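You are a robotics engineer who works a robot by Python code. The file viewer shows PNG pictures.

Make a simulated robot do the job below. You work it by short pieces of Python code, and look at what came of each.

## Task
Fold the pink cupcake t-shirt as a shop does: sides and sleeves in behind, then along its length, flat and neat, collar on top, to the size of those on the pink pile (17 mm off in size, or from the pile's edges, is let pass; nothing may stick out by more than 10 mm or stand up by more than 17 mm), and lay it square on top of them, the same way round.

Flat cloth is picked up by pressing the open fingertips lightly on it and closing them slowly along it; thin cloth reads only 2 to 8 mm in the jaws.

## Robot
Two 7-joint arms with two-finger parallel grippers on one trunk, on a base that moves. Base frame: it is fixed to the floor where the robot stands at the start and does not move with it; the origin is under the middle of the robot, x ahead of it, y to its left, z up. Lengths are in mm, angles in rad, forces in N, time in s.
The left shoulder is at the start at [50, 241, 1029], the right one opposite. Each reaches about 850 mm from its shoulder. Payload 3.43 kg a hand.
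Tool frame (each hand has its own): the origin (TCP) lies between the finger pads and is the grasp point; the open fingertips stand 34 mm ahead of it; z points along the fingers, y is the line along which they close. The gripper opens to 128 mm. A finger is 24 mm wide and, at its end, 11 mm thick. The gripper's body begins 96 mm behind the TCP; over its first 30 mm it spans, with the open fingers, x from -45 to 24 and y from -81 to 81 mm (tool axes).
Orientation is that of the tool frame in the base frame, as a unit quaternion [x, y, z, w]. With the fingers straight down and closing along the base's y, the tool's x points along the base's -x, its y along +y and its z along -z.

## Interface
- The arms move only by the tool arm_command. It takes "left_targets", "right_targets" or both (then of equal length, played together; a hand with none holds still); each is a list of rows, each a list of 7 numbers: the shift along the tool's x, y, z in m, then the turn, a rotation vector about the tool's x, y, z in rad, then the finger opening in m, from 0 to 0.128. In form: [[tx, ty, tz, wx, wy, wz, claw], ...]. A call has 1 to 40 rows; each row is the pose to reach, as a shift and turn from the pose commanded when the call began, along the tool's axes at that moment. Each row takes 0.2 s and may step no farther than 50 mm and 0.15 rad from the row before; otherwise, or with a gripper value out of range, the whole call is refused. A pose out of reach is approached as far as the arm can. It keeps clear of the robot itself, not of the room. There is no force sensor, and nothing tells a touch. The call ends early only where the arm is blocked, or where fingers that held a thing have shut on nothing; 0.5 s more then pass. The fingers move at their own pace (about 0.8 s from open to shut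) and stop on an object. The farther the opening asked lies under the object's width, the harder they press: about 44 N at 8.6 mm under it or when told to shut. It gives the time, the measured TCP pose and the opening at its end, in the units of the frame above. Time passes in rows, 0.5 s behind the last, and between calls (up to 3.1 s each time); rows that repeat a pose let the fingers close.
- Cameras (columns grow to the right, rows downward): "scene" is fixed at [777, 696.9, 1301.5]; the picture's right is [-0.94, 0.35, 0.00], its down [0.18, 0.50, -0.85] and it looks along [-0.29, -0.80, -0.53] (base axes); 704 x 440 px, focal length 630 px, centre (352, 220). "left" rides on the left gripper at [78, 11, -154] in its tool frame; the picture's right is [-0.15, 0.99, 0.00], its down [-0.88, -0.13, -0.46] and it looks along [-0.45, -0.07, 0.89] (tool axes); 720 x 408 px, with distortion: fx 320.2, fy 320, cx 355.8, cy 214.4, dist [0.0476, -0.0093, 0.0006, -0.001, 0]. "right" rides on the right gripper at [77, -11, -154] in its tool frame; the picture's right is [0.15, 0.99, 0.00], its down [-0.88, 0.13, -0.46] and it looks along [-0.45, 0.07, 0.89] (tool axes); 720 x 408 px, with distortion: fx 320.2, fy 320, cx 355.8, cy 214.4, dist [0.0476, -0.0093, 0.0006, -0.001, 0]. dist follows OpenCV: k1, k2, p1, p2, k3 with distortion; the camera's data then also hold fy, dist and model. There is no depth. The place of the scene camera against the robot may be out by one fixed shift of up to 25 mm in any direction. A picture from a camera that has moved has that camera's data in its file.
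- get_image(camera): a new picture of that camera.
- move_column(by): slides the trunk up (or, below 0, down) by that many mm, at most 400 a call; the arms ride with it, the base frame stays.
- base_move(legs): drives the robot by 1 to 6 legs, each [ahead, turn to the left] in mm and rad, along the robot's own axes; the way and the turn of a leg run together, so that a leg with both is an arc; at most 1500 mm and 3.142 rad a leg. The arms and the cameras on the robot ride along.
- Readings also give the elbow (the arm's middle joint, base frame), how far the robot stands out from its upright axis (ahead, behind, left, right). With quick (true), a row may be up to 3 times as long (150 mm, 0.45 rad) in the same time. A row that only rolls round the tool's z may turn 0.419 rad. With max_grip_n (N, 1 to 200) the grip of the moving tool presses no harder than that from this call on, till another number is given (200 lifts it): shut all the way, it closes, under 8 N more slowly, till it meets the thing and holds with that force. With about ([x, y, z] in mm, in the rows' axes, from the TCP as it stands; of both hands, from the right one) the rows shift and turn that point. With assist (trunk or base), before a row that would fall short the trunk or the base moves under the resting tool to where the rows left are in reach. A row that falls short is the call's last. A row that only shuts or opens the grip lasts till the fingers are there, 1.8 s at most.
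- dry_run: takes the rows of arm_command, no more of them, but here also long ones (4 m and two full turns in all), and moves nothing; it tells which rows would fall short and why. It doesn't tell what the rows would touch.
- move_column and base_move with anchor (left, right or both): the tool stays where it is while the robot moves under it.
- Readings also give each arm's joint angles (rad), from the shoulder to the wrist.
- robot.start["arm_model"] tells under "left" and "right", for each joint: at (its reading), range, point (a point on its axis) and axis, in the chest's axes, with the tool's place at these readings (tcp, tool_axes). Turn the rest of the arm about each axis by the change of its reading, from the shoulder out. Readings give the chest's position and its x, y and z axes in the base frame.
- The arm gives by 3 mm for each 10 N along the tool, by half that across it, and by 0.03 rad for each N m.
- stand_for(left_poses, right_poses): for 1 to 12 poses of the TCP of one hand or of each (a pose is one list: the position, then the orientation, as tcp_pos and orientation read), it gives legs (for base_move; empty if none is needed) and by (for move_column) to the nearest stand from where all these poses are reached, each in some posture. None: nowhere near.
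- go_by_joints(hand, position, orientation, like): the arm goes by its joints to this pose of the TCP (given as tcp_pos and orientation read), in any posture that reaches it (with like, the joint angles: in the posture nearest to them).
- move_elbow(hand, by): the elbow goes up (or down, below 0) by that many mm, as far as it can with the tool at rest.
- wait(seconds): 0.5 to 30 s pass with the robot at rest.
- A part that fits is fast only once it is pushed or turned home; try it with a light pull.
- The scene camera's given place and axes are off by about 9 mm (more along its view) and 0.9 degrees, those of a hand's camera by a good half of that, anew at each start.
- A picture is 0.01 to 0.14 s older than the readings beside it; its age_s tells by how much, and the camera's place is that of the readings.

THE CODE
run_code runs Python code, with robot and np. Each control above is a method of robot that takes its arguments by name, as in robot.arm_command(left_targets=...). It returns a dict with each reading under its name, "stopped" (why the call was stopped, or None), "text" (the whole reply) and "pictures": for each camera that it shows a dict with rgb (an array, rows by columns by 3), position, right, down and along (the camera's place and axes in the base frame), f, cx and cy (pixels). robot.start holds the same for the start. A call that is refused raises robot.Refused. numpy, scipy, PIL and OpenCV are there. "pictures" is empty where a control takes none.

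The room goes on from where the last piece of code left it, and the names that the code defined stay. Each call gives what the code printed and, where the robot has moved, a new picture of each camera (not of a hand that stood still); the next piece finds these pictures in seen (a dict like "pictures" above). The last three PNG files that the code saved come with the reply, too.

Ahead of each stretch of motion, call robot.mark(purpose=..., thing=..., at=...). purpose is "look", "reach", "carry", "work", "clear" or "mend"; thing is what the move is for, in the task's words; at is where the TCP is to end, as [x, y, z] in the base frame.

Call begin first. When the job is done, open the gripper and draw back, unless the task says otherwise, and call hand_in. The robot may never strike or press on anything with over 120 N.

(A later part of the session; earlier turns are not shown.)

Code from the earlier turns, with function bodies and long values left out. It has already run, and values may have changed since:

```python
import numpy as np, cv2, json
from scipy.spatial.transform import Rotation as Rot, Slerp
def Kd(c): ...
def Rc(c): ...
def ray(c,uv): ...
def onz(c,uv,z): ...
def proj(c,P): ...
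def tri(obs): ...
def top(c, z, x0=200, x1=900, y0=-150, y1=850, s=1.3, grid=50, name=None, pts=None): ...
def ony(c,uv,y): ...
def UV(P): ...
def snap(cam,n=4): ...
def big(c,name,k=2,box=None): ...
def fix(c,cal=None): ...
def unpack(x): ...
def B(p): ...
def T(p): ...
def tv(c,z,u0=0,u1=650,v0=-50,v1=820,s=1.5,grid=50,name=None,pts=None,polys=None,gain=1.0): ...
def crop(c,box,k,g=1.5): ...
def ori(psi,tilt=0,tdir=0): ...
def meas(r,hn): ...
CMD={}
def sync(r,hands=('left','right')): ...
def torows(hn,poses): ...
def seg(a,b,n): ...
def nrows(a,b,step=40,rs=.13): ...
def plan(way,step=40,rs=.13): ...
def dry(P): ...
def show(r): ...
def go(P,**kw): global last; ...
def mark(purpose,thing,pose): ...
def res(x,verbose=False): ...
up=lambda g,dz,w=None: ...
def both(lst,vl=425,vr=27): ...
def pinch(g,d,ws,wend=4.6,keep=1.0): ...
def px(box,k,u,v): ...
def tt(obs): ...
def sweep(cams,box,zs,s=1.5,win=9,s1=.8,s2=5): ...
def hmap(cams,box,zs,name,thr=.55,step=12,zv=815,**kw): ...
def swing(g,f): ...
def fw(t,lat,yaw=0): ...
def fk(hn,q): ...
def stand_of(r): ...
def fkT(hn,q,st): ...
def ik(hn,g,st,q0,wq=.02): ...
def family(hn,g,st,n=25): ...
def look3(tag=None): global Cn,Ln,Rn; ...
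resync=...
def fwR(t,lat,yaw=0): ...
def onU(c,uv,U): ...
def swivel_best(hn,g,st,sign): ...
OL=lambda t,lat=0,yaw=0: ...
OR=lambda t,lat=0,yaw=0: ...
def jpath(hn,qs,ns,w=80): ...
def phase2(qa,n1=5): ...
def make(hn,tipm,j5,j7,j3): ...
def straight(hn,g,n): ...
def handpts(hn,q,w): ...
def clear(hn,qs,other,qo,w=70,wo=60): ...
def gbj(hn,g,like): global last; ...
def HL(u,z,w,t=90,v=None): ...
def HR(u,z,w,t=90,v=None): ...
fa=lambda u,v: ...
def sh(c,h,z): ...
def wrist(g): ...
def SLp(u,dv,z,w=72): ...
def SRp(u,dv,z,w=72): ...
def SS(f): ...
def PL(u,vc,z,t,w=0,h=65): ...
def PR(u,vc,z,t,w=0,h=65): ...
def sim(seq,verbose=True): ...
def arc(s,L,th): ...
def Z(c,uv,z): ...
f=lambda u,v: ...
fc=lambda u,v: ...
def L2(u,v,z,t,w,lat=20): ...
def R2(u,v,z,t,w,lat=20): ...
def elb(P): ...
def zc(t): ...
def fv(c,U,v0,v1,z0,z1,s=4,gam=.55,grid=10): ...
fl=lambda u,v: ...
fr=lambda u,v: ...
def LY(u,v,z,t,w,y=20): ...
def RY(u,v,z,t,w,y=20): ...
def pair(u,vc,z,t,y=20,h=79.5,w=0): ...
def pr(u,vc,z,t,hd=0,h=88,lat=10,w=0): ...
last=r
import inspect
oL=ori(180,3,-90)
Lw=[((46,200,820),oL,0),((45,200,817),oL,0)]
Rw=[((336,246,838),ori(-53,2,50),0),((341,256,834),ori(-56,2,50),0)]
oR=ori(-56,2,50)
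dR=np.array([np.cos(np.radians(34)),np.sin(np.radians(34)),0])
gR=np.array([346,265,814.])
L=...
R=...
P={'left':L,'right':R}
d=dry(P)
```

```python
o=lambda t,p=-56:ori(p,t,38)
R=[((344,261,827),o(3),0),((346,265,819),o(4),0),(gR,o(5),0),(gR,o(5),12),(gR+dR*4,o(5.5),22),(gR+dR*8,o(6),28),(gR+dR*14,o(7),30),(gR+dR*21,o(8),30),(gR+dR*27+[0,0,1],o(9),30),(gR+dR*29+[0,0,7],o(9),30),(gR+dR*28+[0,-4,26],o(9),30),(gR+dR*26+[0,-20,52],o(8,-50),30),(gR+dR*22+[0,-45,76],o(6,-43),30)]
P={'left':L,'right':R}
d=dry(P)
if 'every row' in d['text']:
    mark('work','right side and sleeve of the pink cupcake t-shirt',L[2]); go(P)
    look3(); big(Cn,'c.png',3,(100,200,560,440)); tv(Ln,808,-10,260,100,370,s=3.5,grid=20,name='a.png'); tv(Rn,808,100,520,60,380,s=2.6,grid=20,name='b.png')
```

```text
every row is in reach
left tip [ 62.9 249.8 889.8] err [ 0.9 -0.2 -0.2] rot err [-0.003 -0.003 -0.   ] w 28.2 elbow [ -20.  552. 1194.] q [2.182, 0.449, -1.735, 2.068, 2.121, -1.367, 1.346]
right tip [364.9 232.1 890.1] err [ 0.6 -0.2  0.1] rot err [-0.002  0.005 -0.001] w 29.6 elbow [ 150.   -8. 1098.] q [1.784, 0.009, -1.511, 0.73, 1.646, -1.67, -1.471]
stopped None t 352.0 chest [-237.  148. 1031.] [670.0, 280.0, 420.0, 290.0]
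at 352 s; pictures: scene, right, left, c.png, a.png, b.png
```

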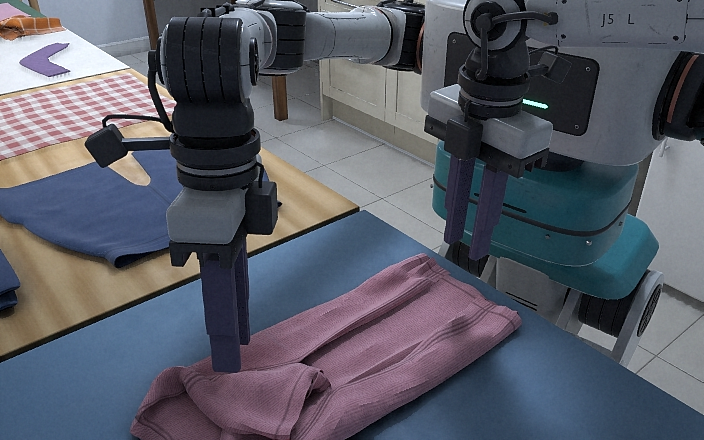

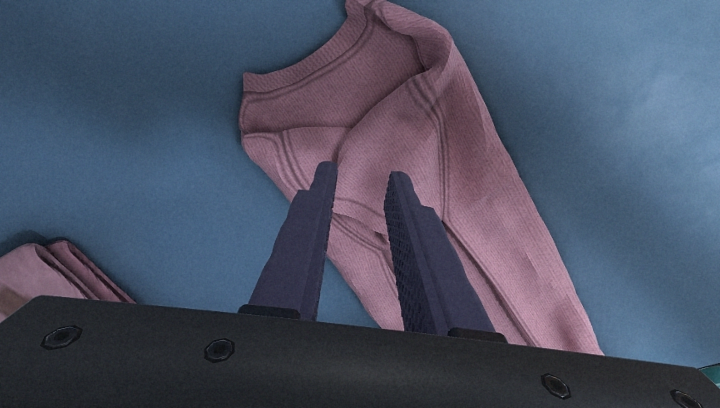

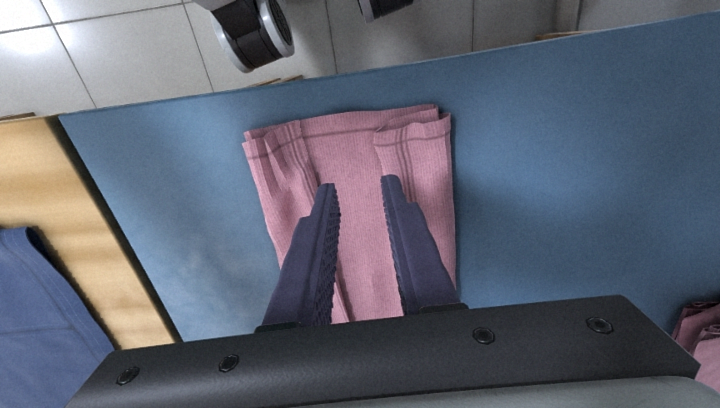

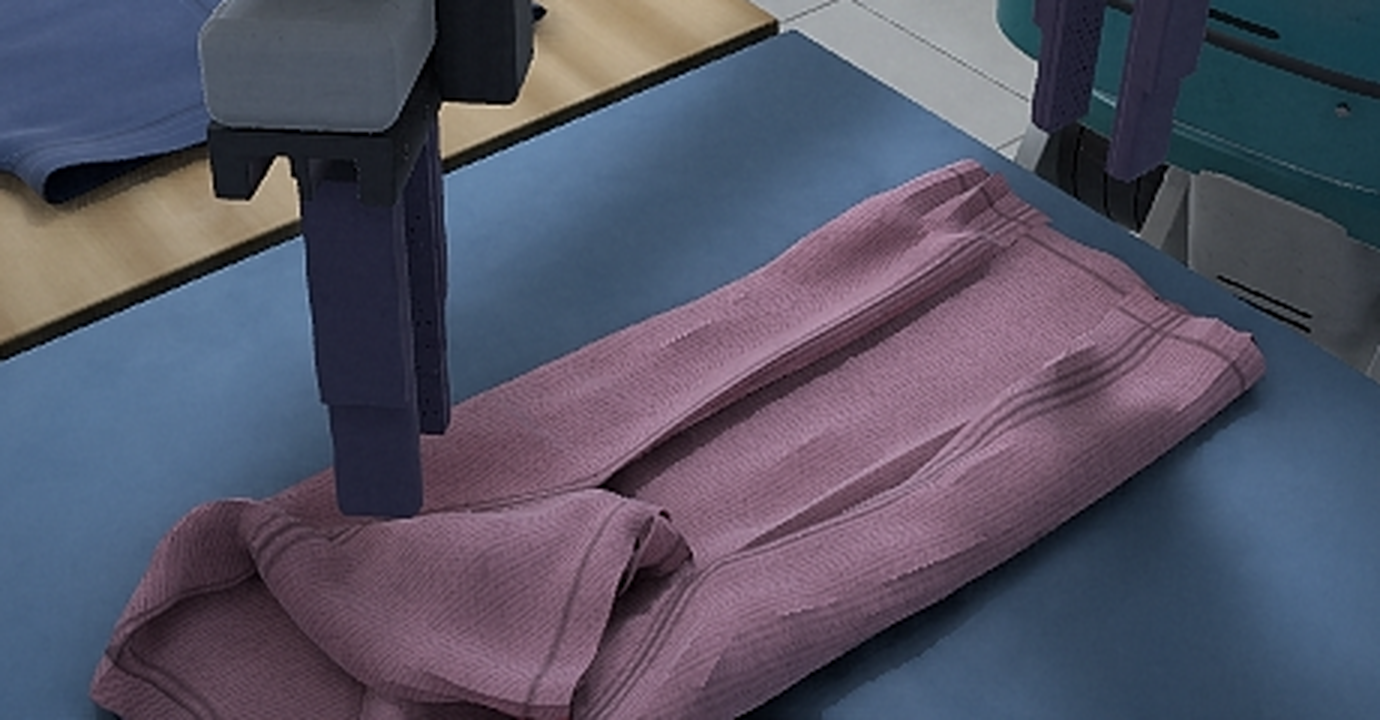

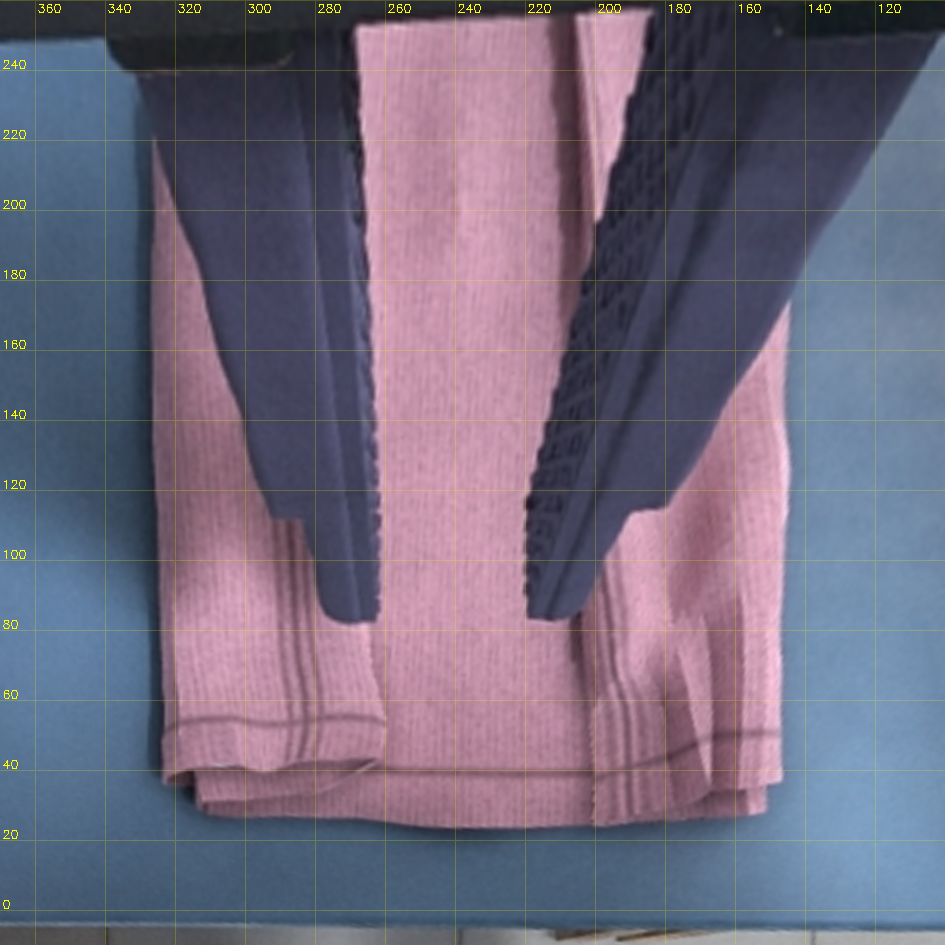

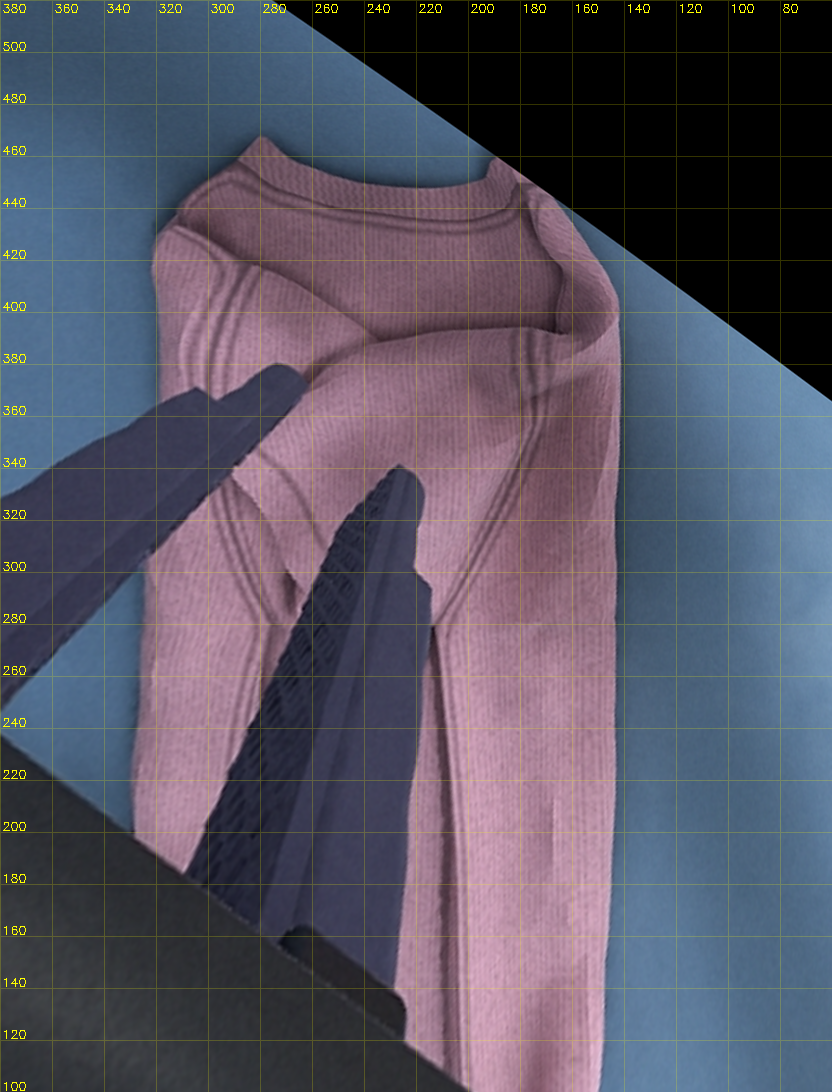

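```python
hmap([Rn,Cn],(250,470,120,340),np.arange(798,845,.5),'a.png',zv=812,step=10,thr=.45)
big(Rn,'b.png',5,(230,0,500,190)); big(Cn,'c.png',6,(120,340,350,440))
for uv in [(167,368),(184,381),(143,417),(150,385)]:
    print(uv,[np.round(Z(Cn,uv,z),0).tolist() for z in (810,820,830,840)])
for uv in [(448,32),(442,62),(410,36),(412,80),(430,70)]:
    print(uv,[np.round(Z(Rn,uv,z),0).tolist() for z in (810,820,830,840)])
```

```text
(167, 368) [[[391.0, 127.0, 810.0]], [[394.0, 137.0, 820.0]], [[398.0, 148.0, 830.0]], [[401.0, 158.0, 840.0]]]
(184, 381) [[[386.0, 156.0, 810.0]], [[390.0, 166.0, 820.0]], [[393.0, 176.0, 830.0]], [[396.0, 185.0, 840.0]]]
(143, 417) [[[439.0, 173.0, 810.0]], [[442.0, 183.0, 820.0]], [[444.0, 192.0, 830.0]], [[446.0, 202.0, 840.0]]]
(150, 385) [[[416.0, 138.0, 810.0]], [[419.0, 148.0, 820.0]], [[421.0, 158.0, 830.0]], [[424.0, 169.0, 840.0]]]
(448, 32) [[[404.0, 143.0, 810.0]], [[404.0, 144.0, 820.0]], [[405.0, 146.0, 830.0]], [[405.0, 147.0, 840.0]]]
(442, 62) [[[390.0, 154.0, 810.0]], [[391.0, 155.0, 820.0]], [[392.0, 157.0, 830.0]], [[393.0, 158.0, 840.0]]]
(410, 36) [[[417.0, 165.0, 810.0]], [[417.0, 165.0, 820.0]], [[417.0, 166.0, 830.0]], [[416.0, 167.0, 840.0]]]
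(412, 80) [[[392.0, 177.0, 810.0]], [[393.0, 178.0, 820.0]], [[394.0, 178.0, 830.0]], [[395.0, 178.0, 840.0]]]
(430, 70) [[[391.0, 164.0, 810.0]], [[391.0, 164.0, 820.0]], [[392.0, 165.0, 830.0]], [[393.0, 166.0, 840.0]]]
at 352 s; pictures: a.png, b.png, c.png
```

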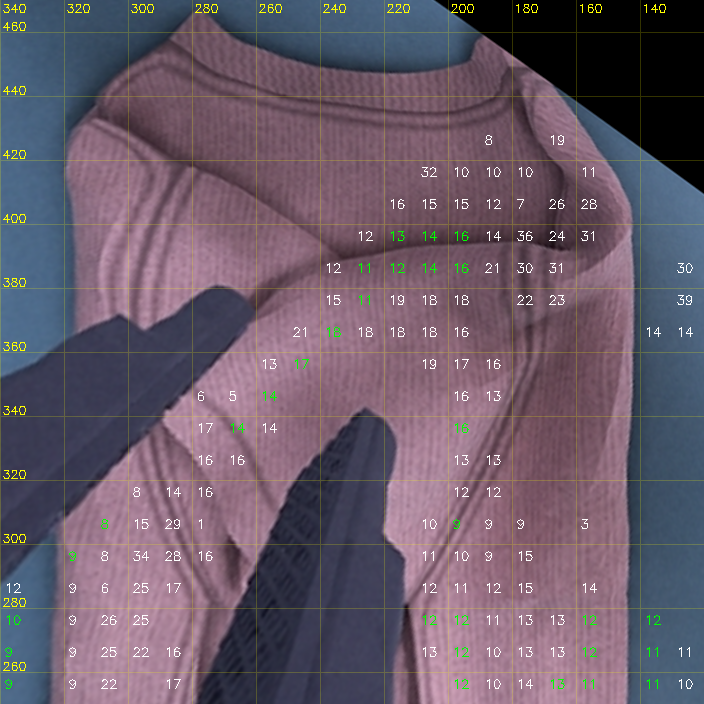

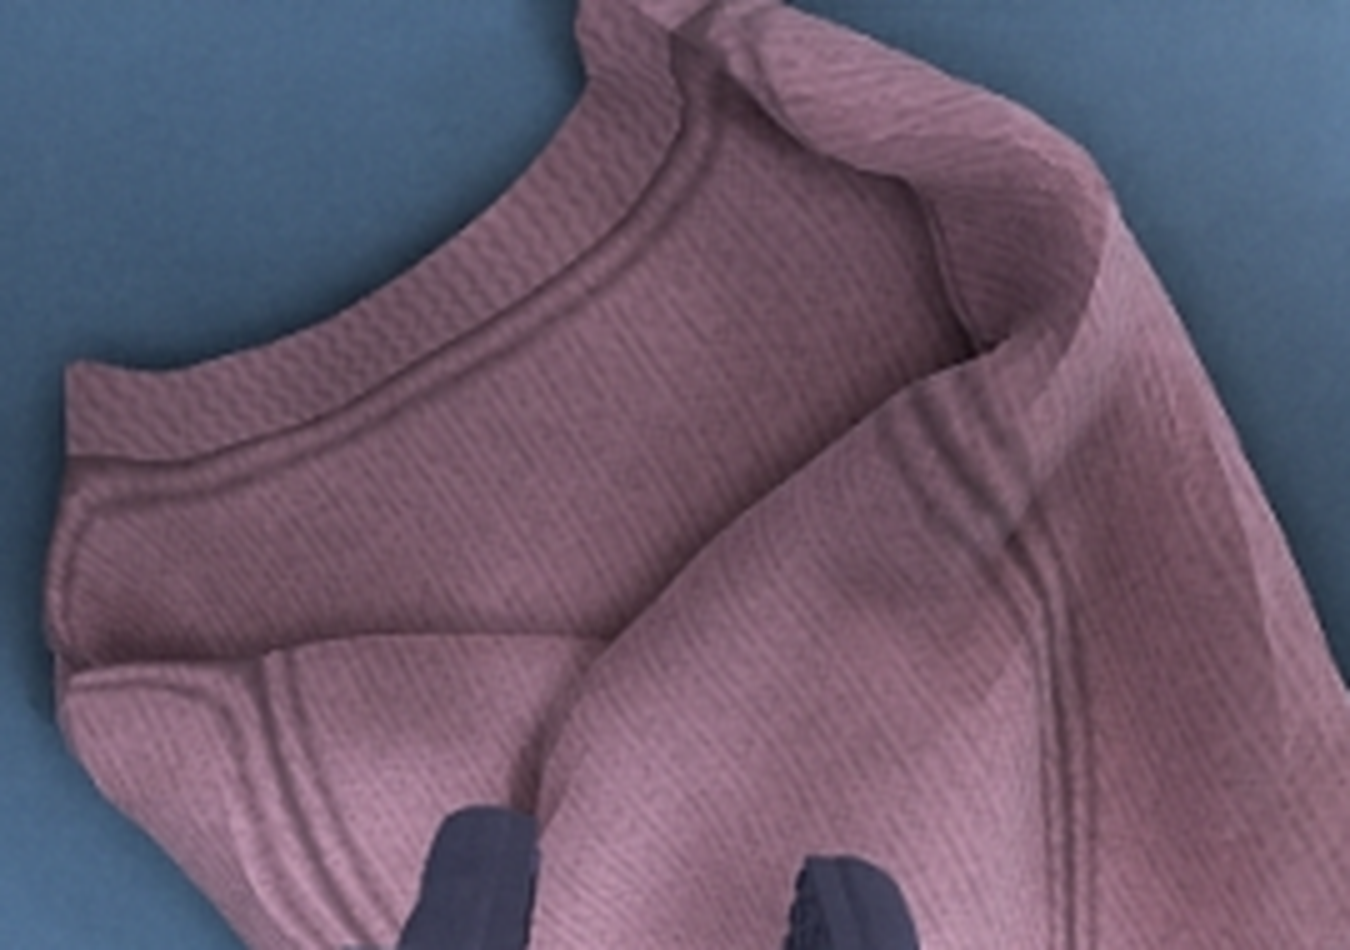

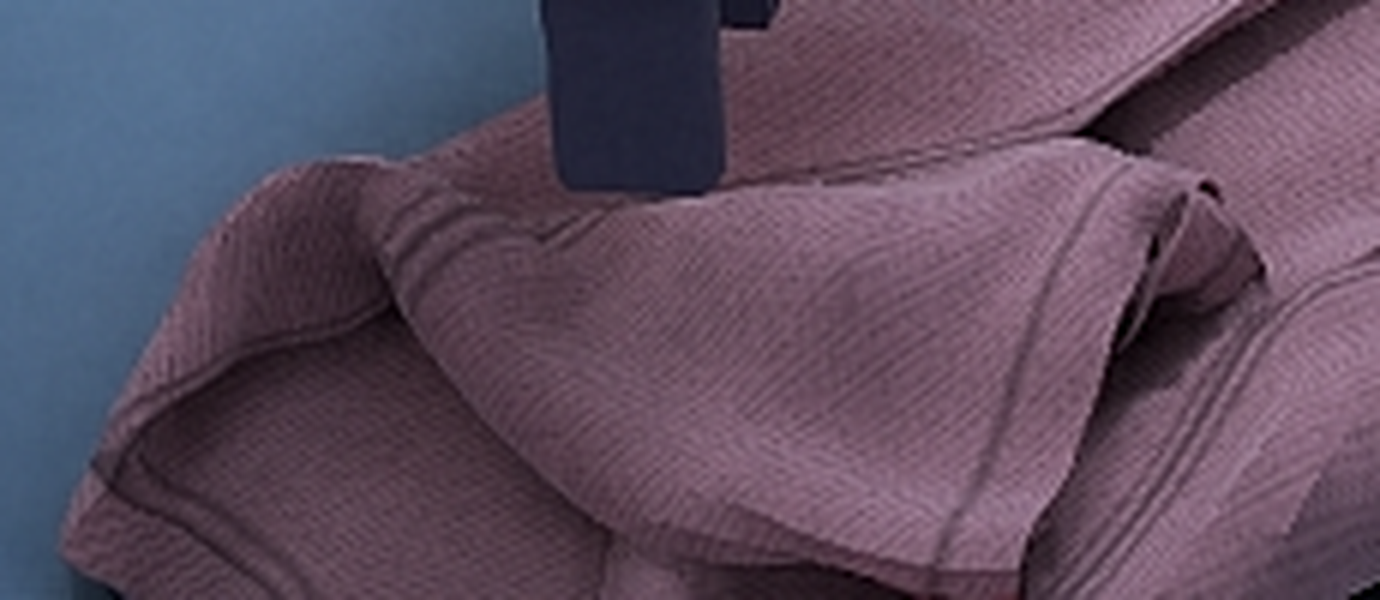

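```python
oL=ori(180,0,0); o=lambda t,p:ori(p,t,25)
Rw=[((304,252,845),o(3,-43),8),((297,251,828),o(2,-43),8),((286,249,811),o(2,-43),8),((286,249,811),o(2,-43),8),((290,246,838),o(2,-43),8),
    ((350,178,850),o(5,-20),10),((376,163,838),o(6,-8),10),((383,165,826),o(6,-8),10),((396,169,811.5),o(6,-8),10),((396,169,811),o(6,-8),10)]
Lw=[((68,245,880),ori(180,2,-90),45),((70,243,875),ori(180,1.5,-90),55),((72,241,868),ori(180,1,-90),65),((73,240,864),ori(180,1,-90),70),((74,239,858),ori(180,.5,-90),80),
    ((78,236,835),oL,108),((80,235,820),oL,112),((80,235,812),oL,112),((80,235,804.5),oL,112),((80,235,803.3),oL,112)]
P=plan({'left':Lw,'right':Rw},step=[30,18,8,5,20,30,20,10,8,5])
n=7
P['left']+=seg(Lw[-1],((23,235,803.3),oL,112),n); P['right']+=seg(Rw[-1],((339,171.5,811),o(6,-8),10),n)
P['left']+=[((23,235,803.3),oL,112),((23,235,812),oL,112),((24,238,840),oL,108),((26,245,875),oL,100)]
P['right']+=[((339,171.5,811),o(6,-8),10),((339,171.5,820),o(6,-8),10),((335,172,850),o(6,-8),20),((328,174,885),o(5,-8),35)]
print(len(P['left']))
d=dry(P)
if 'every row' in d['text']:
    mark('work','pink cupcake t-shirt',P['left'][-4]); go(P)
    look3(); big(Cn,'c.png',3,(140,200,600,440)); tv(Ln,806,-60,220,100,370,s=3.5,grid=20,name='a.png'); tv(Rn,808,100,460,60,380,s=2.8,grid=20,name='b.png')
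```

```text
34
every row is in reach
left tip [ 26.8 244.6 875.5] err [ 0.8 -0.4  0.5] rot err [ 0.002 -0.002  0.003] w 99.6 elbow [ -16.  537. 1202.] q [2.201, 0.393, -1.721, 2.173, 2.115, -1.346, 1.491]
right tip [328.9 173.4 885.8] err [ 0.9 -0.6  0.8] rot err [-0.002  0.003  0.004] w 35.0 elbow [ 160.  -91. 1093.] q [1.768, 0.278, -1.485, 1.185, 1.642, -1.705, -1.901]
stopped None t 359.3 chest [-237.  148. 1032.] [640.0, 280.0, 400.0, 370.0]
at 359 s; pictures: scene, right, left, c.png, a.png, b.png
```

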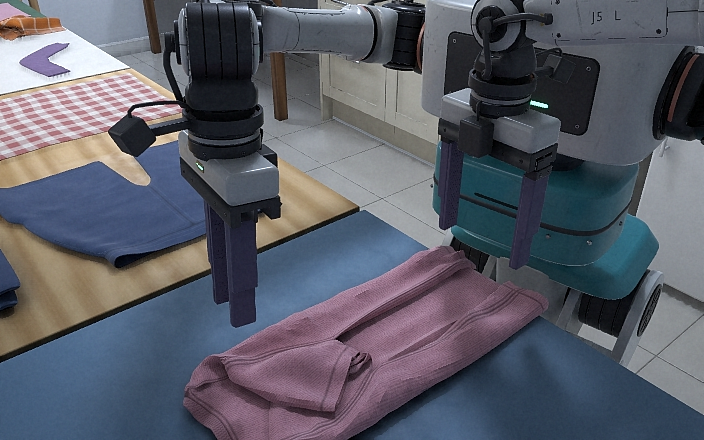

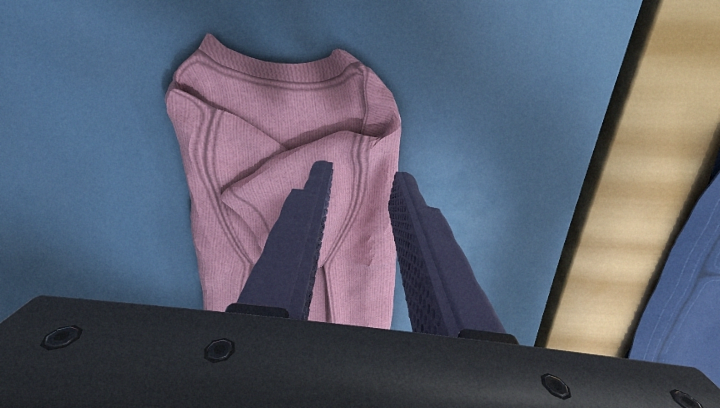

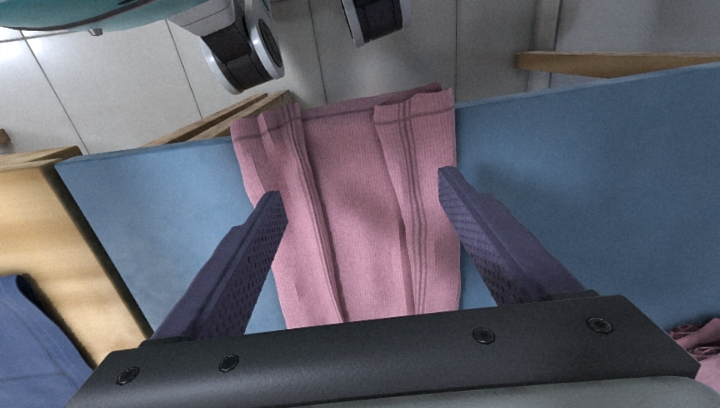

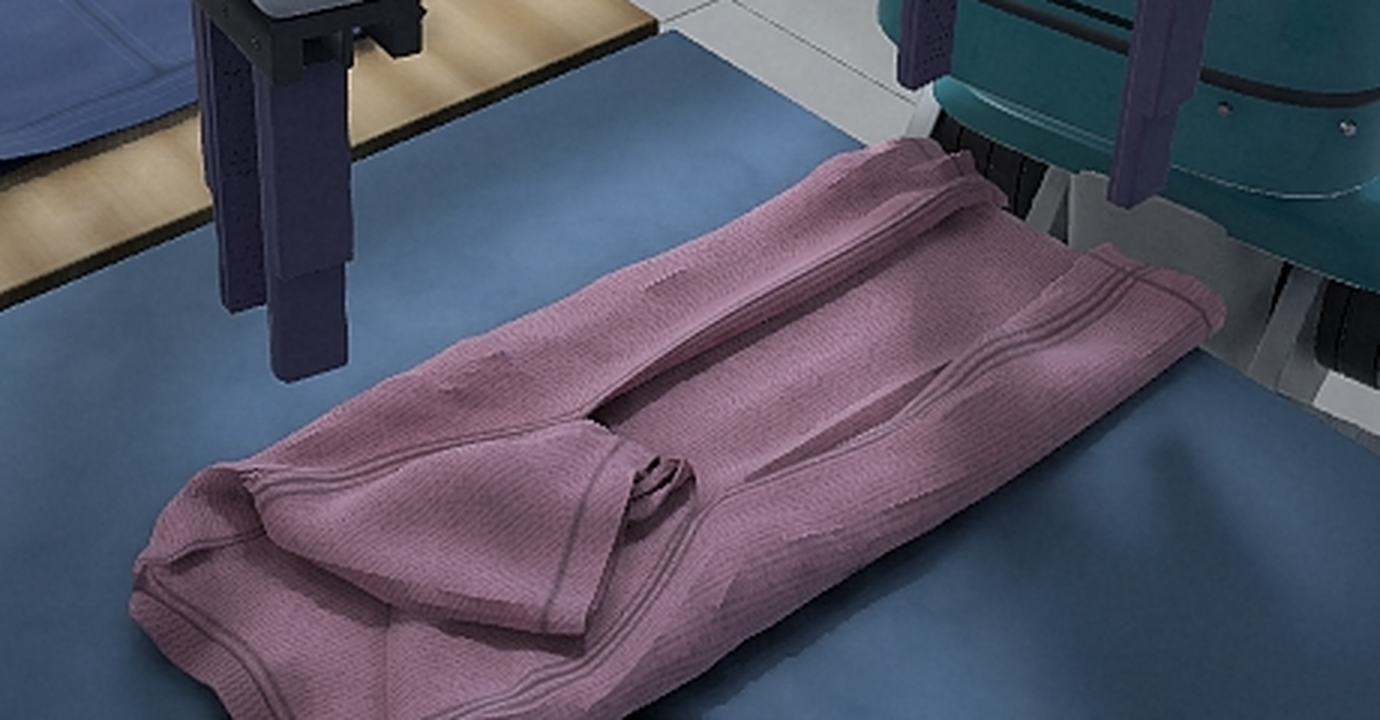

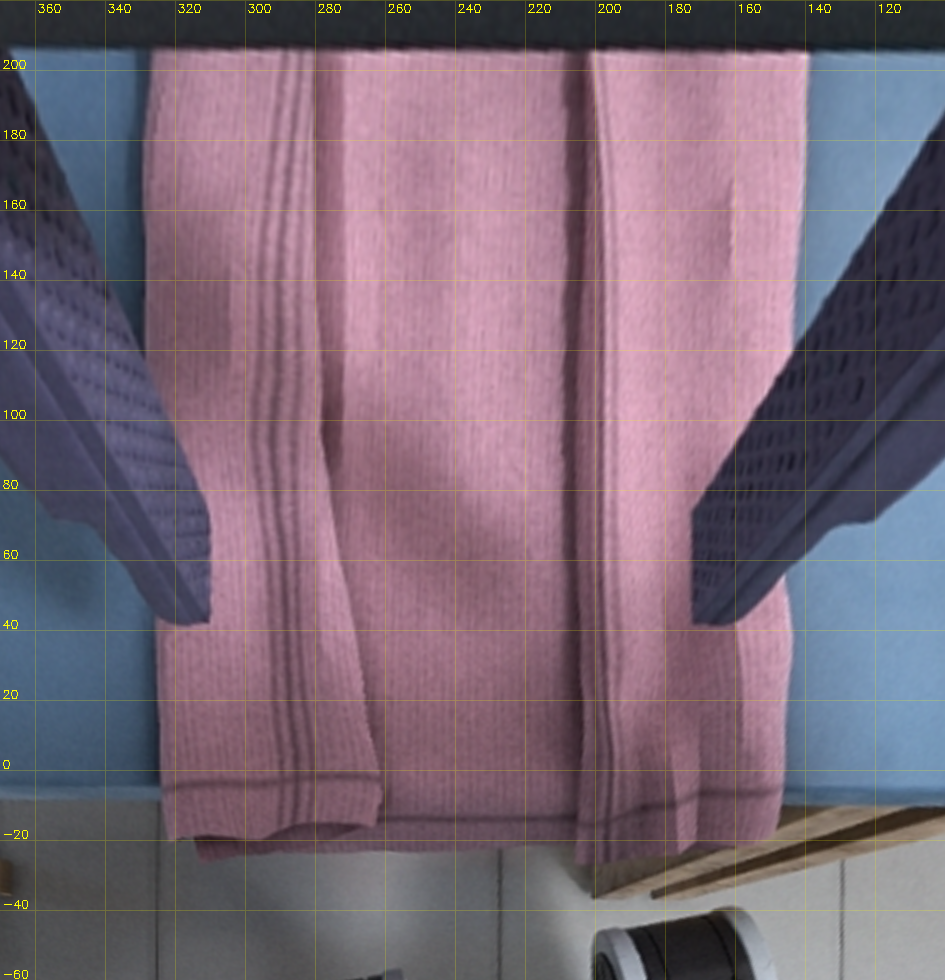

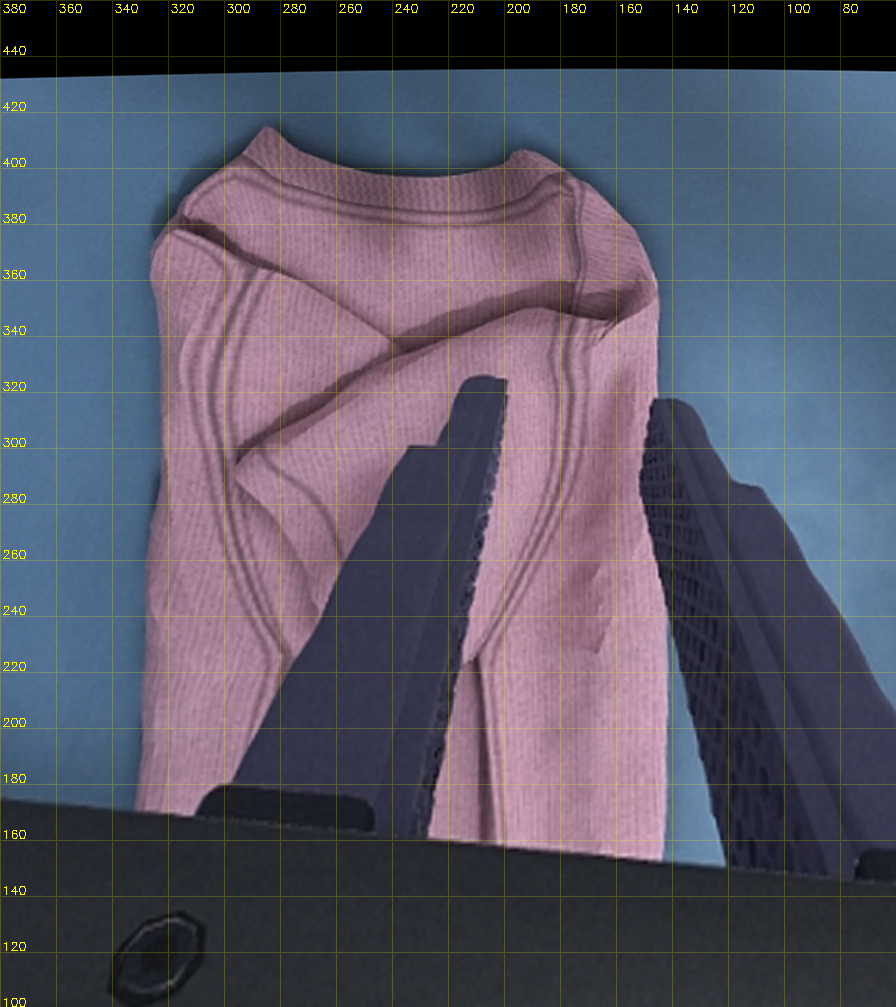

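```python
hmap([Rn,Cn],(190,420,120,340),np.arange(798,845,.5),'a.png',zv=812,step=10,thr=.45)
big(Cn,'c.png',6,(175,325,400,440))
for uv in [(212,354),(222,358),(225,362),(358,353),(368,355),(334,338)]:
    print(uv,[np.round(Z(Cn,uv,z),0).tolist() for z in (810,820,830)])
for uv in [(383,138),(398,128),(362,135)]:
    print(uv,[np.round(Z(Rn,uv,z),0).tolist() for z in (810,820,830)])
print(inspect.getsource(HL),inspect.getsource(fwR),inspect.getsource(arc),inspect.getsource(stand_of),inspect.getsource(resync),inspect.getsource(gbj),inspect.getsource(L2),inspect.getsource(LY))
print(stand_of(last))
```

```text
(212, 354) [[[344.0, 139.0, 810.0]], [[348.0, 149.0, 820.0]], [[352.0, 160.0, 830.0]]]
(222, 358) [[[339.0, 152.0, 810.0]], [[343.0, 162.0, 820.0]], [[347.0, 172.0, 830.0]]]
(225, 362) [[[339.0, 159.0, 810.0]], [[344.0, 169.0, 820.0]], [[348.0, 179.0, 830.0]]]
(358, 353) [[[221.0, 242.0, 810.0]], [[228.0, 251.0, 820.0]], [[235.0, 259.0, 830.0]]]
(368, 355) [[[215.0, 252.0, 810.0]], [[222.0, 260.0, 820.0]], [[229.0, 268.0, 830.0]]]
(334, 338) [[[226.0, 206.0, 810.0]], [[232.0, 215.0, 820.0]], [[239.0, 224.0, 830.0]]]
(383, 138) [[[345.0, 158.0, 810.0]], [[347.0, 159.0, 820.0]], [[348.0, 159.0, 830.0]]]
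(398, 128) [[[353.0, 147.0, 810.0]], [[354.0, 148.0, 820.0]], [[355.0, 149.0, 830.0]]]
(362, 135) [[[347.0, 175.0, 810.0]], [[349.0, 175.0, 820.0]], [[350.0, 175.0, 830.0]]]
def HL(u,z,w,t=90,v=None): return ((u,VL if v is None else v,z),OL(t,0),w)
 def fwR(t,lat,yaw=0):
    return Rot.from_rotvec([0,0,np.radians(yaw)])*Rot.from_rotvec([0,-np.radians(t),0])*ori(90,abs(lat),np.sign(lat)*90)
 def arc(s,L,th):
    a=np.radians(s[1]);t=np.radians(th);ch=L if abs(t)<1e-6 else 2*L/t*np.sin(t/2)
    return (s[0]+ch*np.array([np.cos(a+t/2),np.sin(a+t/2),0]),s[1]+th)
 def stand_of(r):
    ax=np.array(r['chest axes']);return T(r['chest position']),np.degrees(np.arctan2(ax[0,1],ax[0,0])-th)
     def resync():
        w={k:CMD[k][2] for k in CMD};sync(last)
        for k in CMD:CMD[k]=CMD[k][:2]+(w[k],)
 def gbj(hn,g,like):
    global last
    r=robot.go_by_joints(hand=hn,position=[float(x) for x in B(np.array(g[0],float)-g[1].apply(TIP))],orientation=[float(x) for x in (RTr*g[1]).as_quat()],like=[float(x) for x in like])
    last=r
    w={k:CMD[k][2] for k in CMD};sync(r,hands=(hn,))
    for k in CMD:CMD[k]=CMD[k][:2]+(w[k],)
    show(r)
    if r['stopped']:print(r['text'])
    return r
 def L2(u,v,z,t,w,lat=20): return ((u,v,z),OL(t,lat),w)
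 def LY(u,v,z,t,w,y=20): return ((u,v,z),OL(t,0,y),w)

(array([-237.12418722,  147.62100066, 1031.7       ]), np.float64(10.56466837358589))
at 359 s; pictures: a.png, c.png
```

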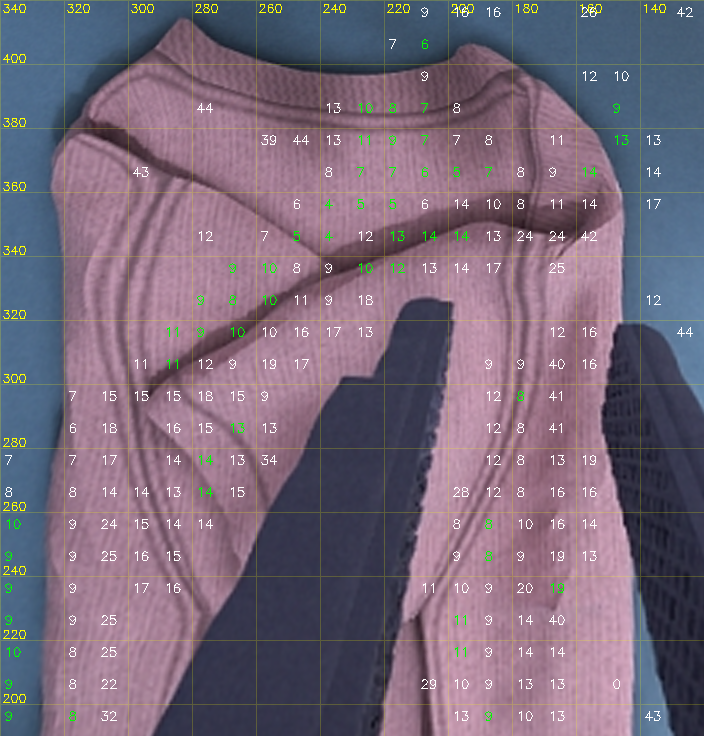

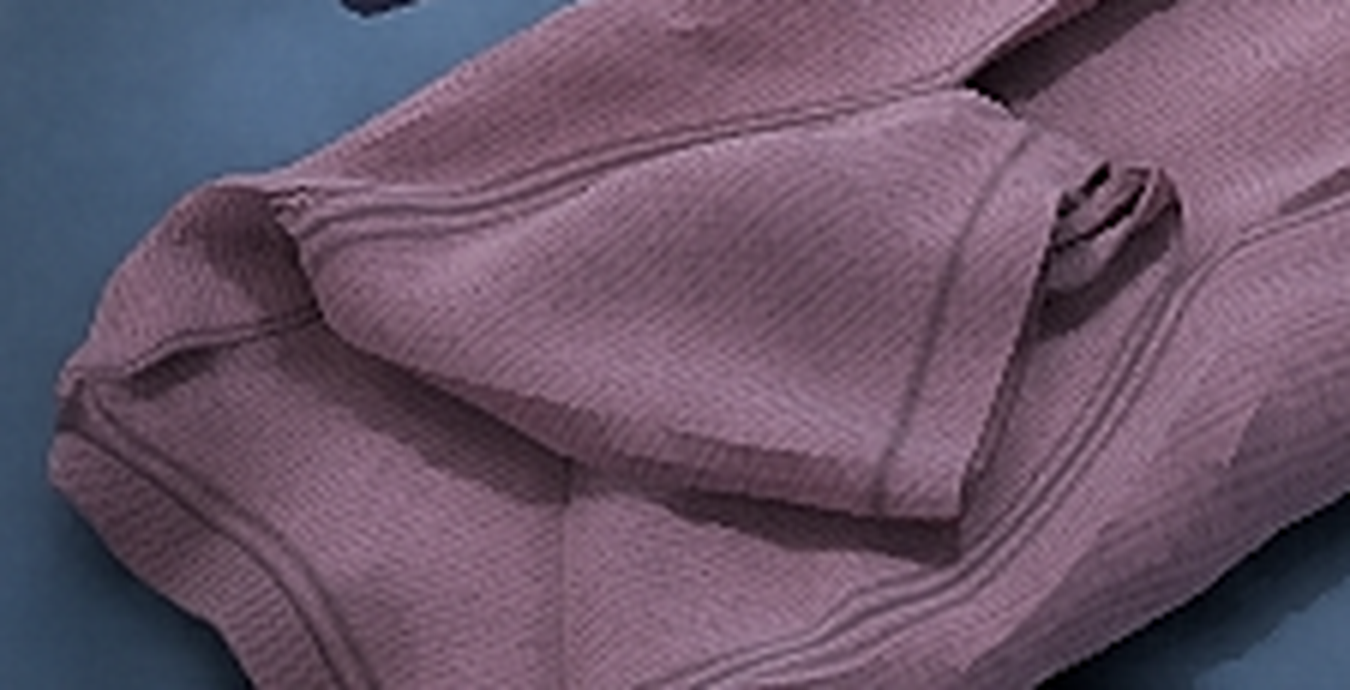

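```python
def sim(hn,path,st,q=None,every=1,quiet=False):
    q=np.array(last[hn+'_joint angles'] if q is None else q)
    for i,g in enumerate(path):
        q,e1,e2=ik(hn,g,st,q); pts=fkT(hn,q,st)[2]
        if not quiet and (i%every==0 or i==len(path)-1): print(hn,i,np.round(g[0]),np.round(q,2),'e',round(float(e1),1),round(float(e2),3),'elbow',np.round(pts[3]),'d',round(np.linalg.norm(pts[5]-pts[1])))
    return q
st0=stand_of(last)
for hn in ('left','right'): sim(hn,[CMD[hn]],st0)
```

```text
left 0 [ 26. 245. 875.] [ 2.2   0.4  -1.72  2.18  2.12 -1.35  1.49] e 0.0 0.0 elbow [ -15.  537. 1202.] d 319
right 0 [328. 174. 885.] [ 1.77  0.28 -1.48  1.2   1.64 -1.7  -1.89] e 0.0 0.0 elbow [ 161.  -92. 1092.] d 527
at 359 s; pictures: none, as the robot has not moved
```

```python
def path(g0,wps,step=60,rs=.25):
    out=[];cur=g0
    for g in wps: out+=seg(cur,g,nrows(cur,g,step,rs));cur=g
    return out
def ride(g,s0,s1):
    H=Rot.from_rotvec([0,0,np.radians(s1[1]-s0[1])]);return (s1[0]+H.apply(np.array(g[0],float)-s0[0]),H*g[1],g[2])
VL,VR=309,163
for legs in [[(-352,0)],[(-352,-10.6)]]:
    s=st0
    for L_,a_ in legs: s=arc(s,L_,a_)
    print('stand',np.round(s[0]),round(s[1],1))
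    s2=arc(s,352,0)
    for hn,H,v in (('left',HL,VL),('right',HR,VR)):
        g0=ride(CMD[hn],st0,s)
        q=sim(hn,path(g0,[H(-70,860,52,50,v),H(-50,800,52,90,v),H(-6,797,52,90,v)]),s,every=5)
        q=sim(hn,[H(16,828,0,90,v),H(42,875,0,76,v),H(108,943,0,46,v),H(134,961,0,36,v)],s,q,every=3)
        for k in range(1,8): q=sim(hn,[H(134,961,0,36,v)],arc(s,352*k/7,0),q,quiet=k<7)
        q=sim(hn,[H(226,976,0,9,v),H(313,908,0,-2,v),H(365,825,0,-7,v)],s2,q,every=2)
```

```text
stand [-583.   83. 1032.] 10.6
left 0 [-289.  197.  873.] [ 2.2   0.37 -1.74  2.15  2.01 -1.4   1.31] e 0.0 0.0 elbow [-359.  466. 1204.] d 325
left 5 [-133.  277.  864.] [ 2.2   0.52 -2.04  2.26  1.21 -1.25  0.49] e 0.0 0.0 elbow [-377.  507. 1188.] d 295
left 10 [-50. 309. 800.] [ 1.5   0.58 -2.39  2.06 -0.58 -1.54  0.69] e 0.0 0.0 elbow [-346.  533.  999.] d 347
left 11 [ -6. 309. 797.] [ 1.51  0.53 -2.35  1.92 -0.53 -1.43  0.73] e 0.0 0.0 elbow [-336.  522. 1001.] d 383
left 0 [ 16 309 828] [ 1.59  0.54 -2.31  1.92 -0.46 -1.35  0.71] e 0.0 0.0 elbow [-336.  523. 1022.] d 383
left 3 [134 309 961] [ 1.86  0.2  -1.62  0.84  1.48 -1.2  -1.07] e 0.0 0.0 elbow [-295.  425. 1118.] d 573
left 0 [134 309 961] [ 2.17  0.68 -1.5   2.36  1.58 -1.51 -0.03] e 0.0 0.0 elbow [ -59.  608. 1175.] d 268
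left 0 [226 309 976] [ 2.01  0.39 -1.5   1.5   1.84 -1.74 -0.61] e 0.0 0.0 elbow [  11.  540. 1158.] d 474
left 2 [365 309 825] [ 1.68 -0.25 -1.65  0.13  1.72 -1.72 -1.37] e 9.9 0.066 elbow [  74.  353. 1063.] d 611
right 0 [-25. 117. 881.] [ 1.75  0.37 -1.47  1.41  1.57 -1.6  -1.58] e 0.0 0.0 elbow [-187. -183. 1087.] d 490
right 5 [-63. 155. 864.] [ 1.64  0.29 -1.56  1.98  0.88 -1.71  0.02] e 0.0 0.0 elbow [-180. -157. 1054.] d 368
right 10 [ -6. 163. 797.] [ 1.18  0.11 -1.94  1.66 -0.34 -1.86  0.36] e 0.0 0.0 elbow [-208. -109.  906.] d 442
right 0 [ 16 163 828] [ 1.24  0.14 -1.89  1.68 -0.3  -1.82  0.32] e 0.0 0.0 elbow [-199. -116.  926.] d 438
right 3 [134 163 961] [ 1.67 -0.03 -1.12  0.81  0.81 -1.58 -0.68] e 0.0 0.0 elbow [-193.  -61. 1071.] d 577
right 0 [134 163 961] [ 1.95  0.24 -1.28  2.22  1.55 -2.    0.52] e 0.0 0.0 elbow [ 144.  -84. 1149.] d 308
right 0 [226 163 976] [ 1.82  0.32 -1.21  1.57  1.66 -1.99 -0.11] e 0.0 0.0 elbow [ 155. -107. 1114.] d 459
right 2 [365 163 825] [ 1.62  0.04 -1.38  0.57  1.52 -1.81 -0.84] e 0.0 0.0 elbow [ 159.  -16. 1052.] d 597
stand [-587.  115. 1032.] -0.0
left 0 [-276.  184.  873.] [ 2.21  0.39 -1.75  2.17  2.01 -1.41  1.31] e 0.0 0.0 elbow [-299.  457. 1204.] d 320
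left 5 [-104.  288.  862.] [ 2.24  0.69 -2.15  2.38  1.05 -1.28  0.43] e 0.0 0.0 elbow [-333.  540. 1178.] d 264
left 10 [ -6. 309. 797.] [ 1.57  0.58 -2.48  2.04 -0.45 -1.65  0.79] e 0.0 0.0 elbow [-270.  515. 1016.] d 354
left 0 [ 16 309 828] [ 1.66  0.6  -2.45  2.05 -0.39 -1.57  0.76] e 0.0 0.0 elbow [-274.  521. 1040.] d 352
left 3 [134 309 961] [ 1.97  0.46 -1.79  1.14  1.51 -1.19 -0.86] e 0.0 0.0 elbow [-271.  477. 1138.] d 535
left 0 [134 309 961] [ 2.39  1.   -1.65  2.5   1.71 -1.54 -0.07] e 2.3 0.015 elbow [ -57.  606. 1166.] d 229
left 0 [226 309 976] [ 2.17  0.73 -1.68  1.72  1.93 -1.71 -0.57] e 0.0 0.0 elbow [  17.  548. 1168.] d 427
left 2 [365 309 825] [ 1.75  0.25 -1.8   0.69  1.87 -1.7  -1.15] e 0.0 0.0 elbow [ 116.  414. 1082.] d 588
right 0 [-34.  58. 881.] [ 1.75  0.36 -1.47  1.42  1.57 -1.58 -1.55] e 0.0 0.0 elbow [-245. -216. 1086.] d 489
right 5 [-70. 163. 860.] [ 1.59  0.09 -1.58  1.89  0.73 -1.74  0.16] e 0.0 0.0 elbow [-227. -133. 1038.] d 389
right 9 [ -6. 163. 797.] [ 1.41 -0.1  -2.2   1.6  -0.08 -1.77  0.61] e 0.0 0.0 elbow [-236.  -80.  970.] d 455
right 0 [ 16 163 828] [ 1.48 -0.07 -2.15  1.6  -0.04 -1.71  0.58] e 0.0 0.0 elbow [-232.  -88.  992.] d 453
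right 3 [134 163 961] [ 1.8  -0.31 -1.34  0.39  1.1  -1.35 -0.86] e 0.1 0.001 elbow [-257.  -12. 1102.] d 606
right 0 [134 163 961] [ 1.87 -0.02 -1.25  2.01  1.38 -2.    0.36] e 0.0 0.0 elbow [ 109. -101. 1128.] d 362
right 0 [226 163 976] [ 1.8  -0.03 -1.16  1.28  1.53 -1.98 -0.26] e 0.0 0.0 elbow [ 114.  -98. 1111.] d 514
right 2 [365 163 825] [ 1.67 -0.39 -1.36  0.14  1.47 -1.69 -1.03] e 15.2 0.102 elbow [  92.   10. 1063.] d 611
at 359 s; pictures: none, as the robot has not moved
```

```python
legs=[(-130,-36.6),(-228,27)]
s=st0
for L_,a_ in legs: s=arc(s,L_,a_); print(np.round(s[0]),round(s[1],1))
sb=s
gl=ride(HL(-140,915,52,35,309),sb,st0); gr=ride(HR(-140,915,52,35,163),sb,st0)
print(np.round(gl[0]),np.round(gr[0]))
P=plan({'left':[gl],'right':[gr]},step=35,rs=.14)
d=dry(P)
if 'every row' in d['text']:
    mark('reach','hem of the pink cupcake t-shirt',HL(-6,797,52,90,309)); go(P)
    r=robot.base_move(legs=[[L_,float(np.radians(a_))] for L_,a_ in legs]); last=r; resync(); show(r); print(stand_of(last))
    look3(); tv(Ln,804,-80,250,100,370,s=3,grid=20,name='a.png'); tv(Rn,804,-80,250,100,370,s=3,grid=20,name='b.png')
```

```text
[-364.  165. 1032.] -26.0
[-584.  214. 1032.] 1.0
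[185. 316. 915.] [209. 172. 915.]
every row is in reach
left tip [186.4 315.1 915.1] err [ 1.3 -0.4  0.1] rot err [ 0.004 -0.002 -0.003] w 51.5 elbow [ -38.  576. 1193.] q [2.208, 0.543, -1.798, 2.236, 1.45, -1.381, 0.113]
right tip [210.4 171.2 915.8] err [ 1.  -0.3  0.8] rot err [ 0.003 -0.004  0.003] w 52.0 elbow [ 145. -142. 1129.] q [1.909, 0.442, -1.503, 2.176, 1.335, -1.677, 0.155]
stopped None t 362.0 chest [-237.  147. 1032.] [480.0, 280.0, 450.0, 410.0]
left tip [-139.7  309.2  915. ] err [0. 0. 0.] rot err [0. 0. 0.] w 51.5 elbow [-318.  603. 1192.] q [2.208, 0.541, -1.798, 2.236, 1.45, -1.382, 0.117]
right tip [-139.2  163.5  915.4] err [0. 0. 0.] rot err [0. 0. 0.] w 52.0 elbow [-255. -136. 1129.] q [1.906, 0.442, -1.499, 2.171, 1.34, -1.677, 0.148]
stopped None t 365.7 chest [-585.  213. 1032.] [480.0, 280.0, 450.0, 410.0]
(array([-584.58721179,  212.5296022 , 1032.2       ]), np.float64(1.2203447994451726))
at 366 s; pictures: scene, right, left, a.png, b.png
```

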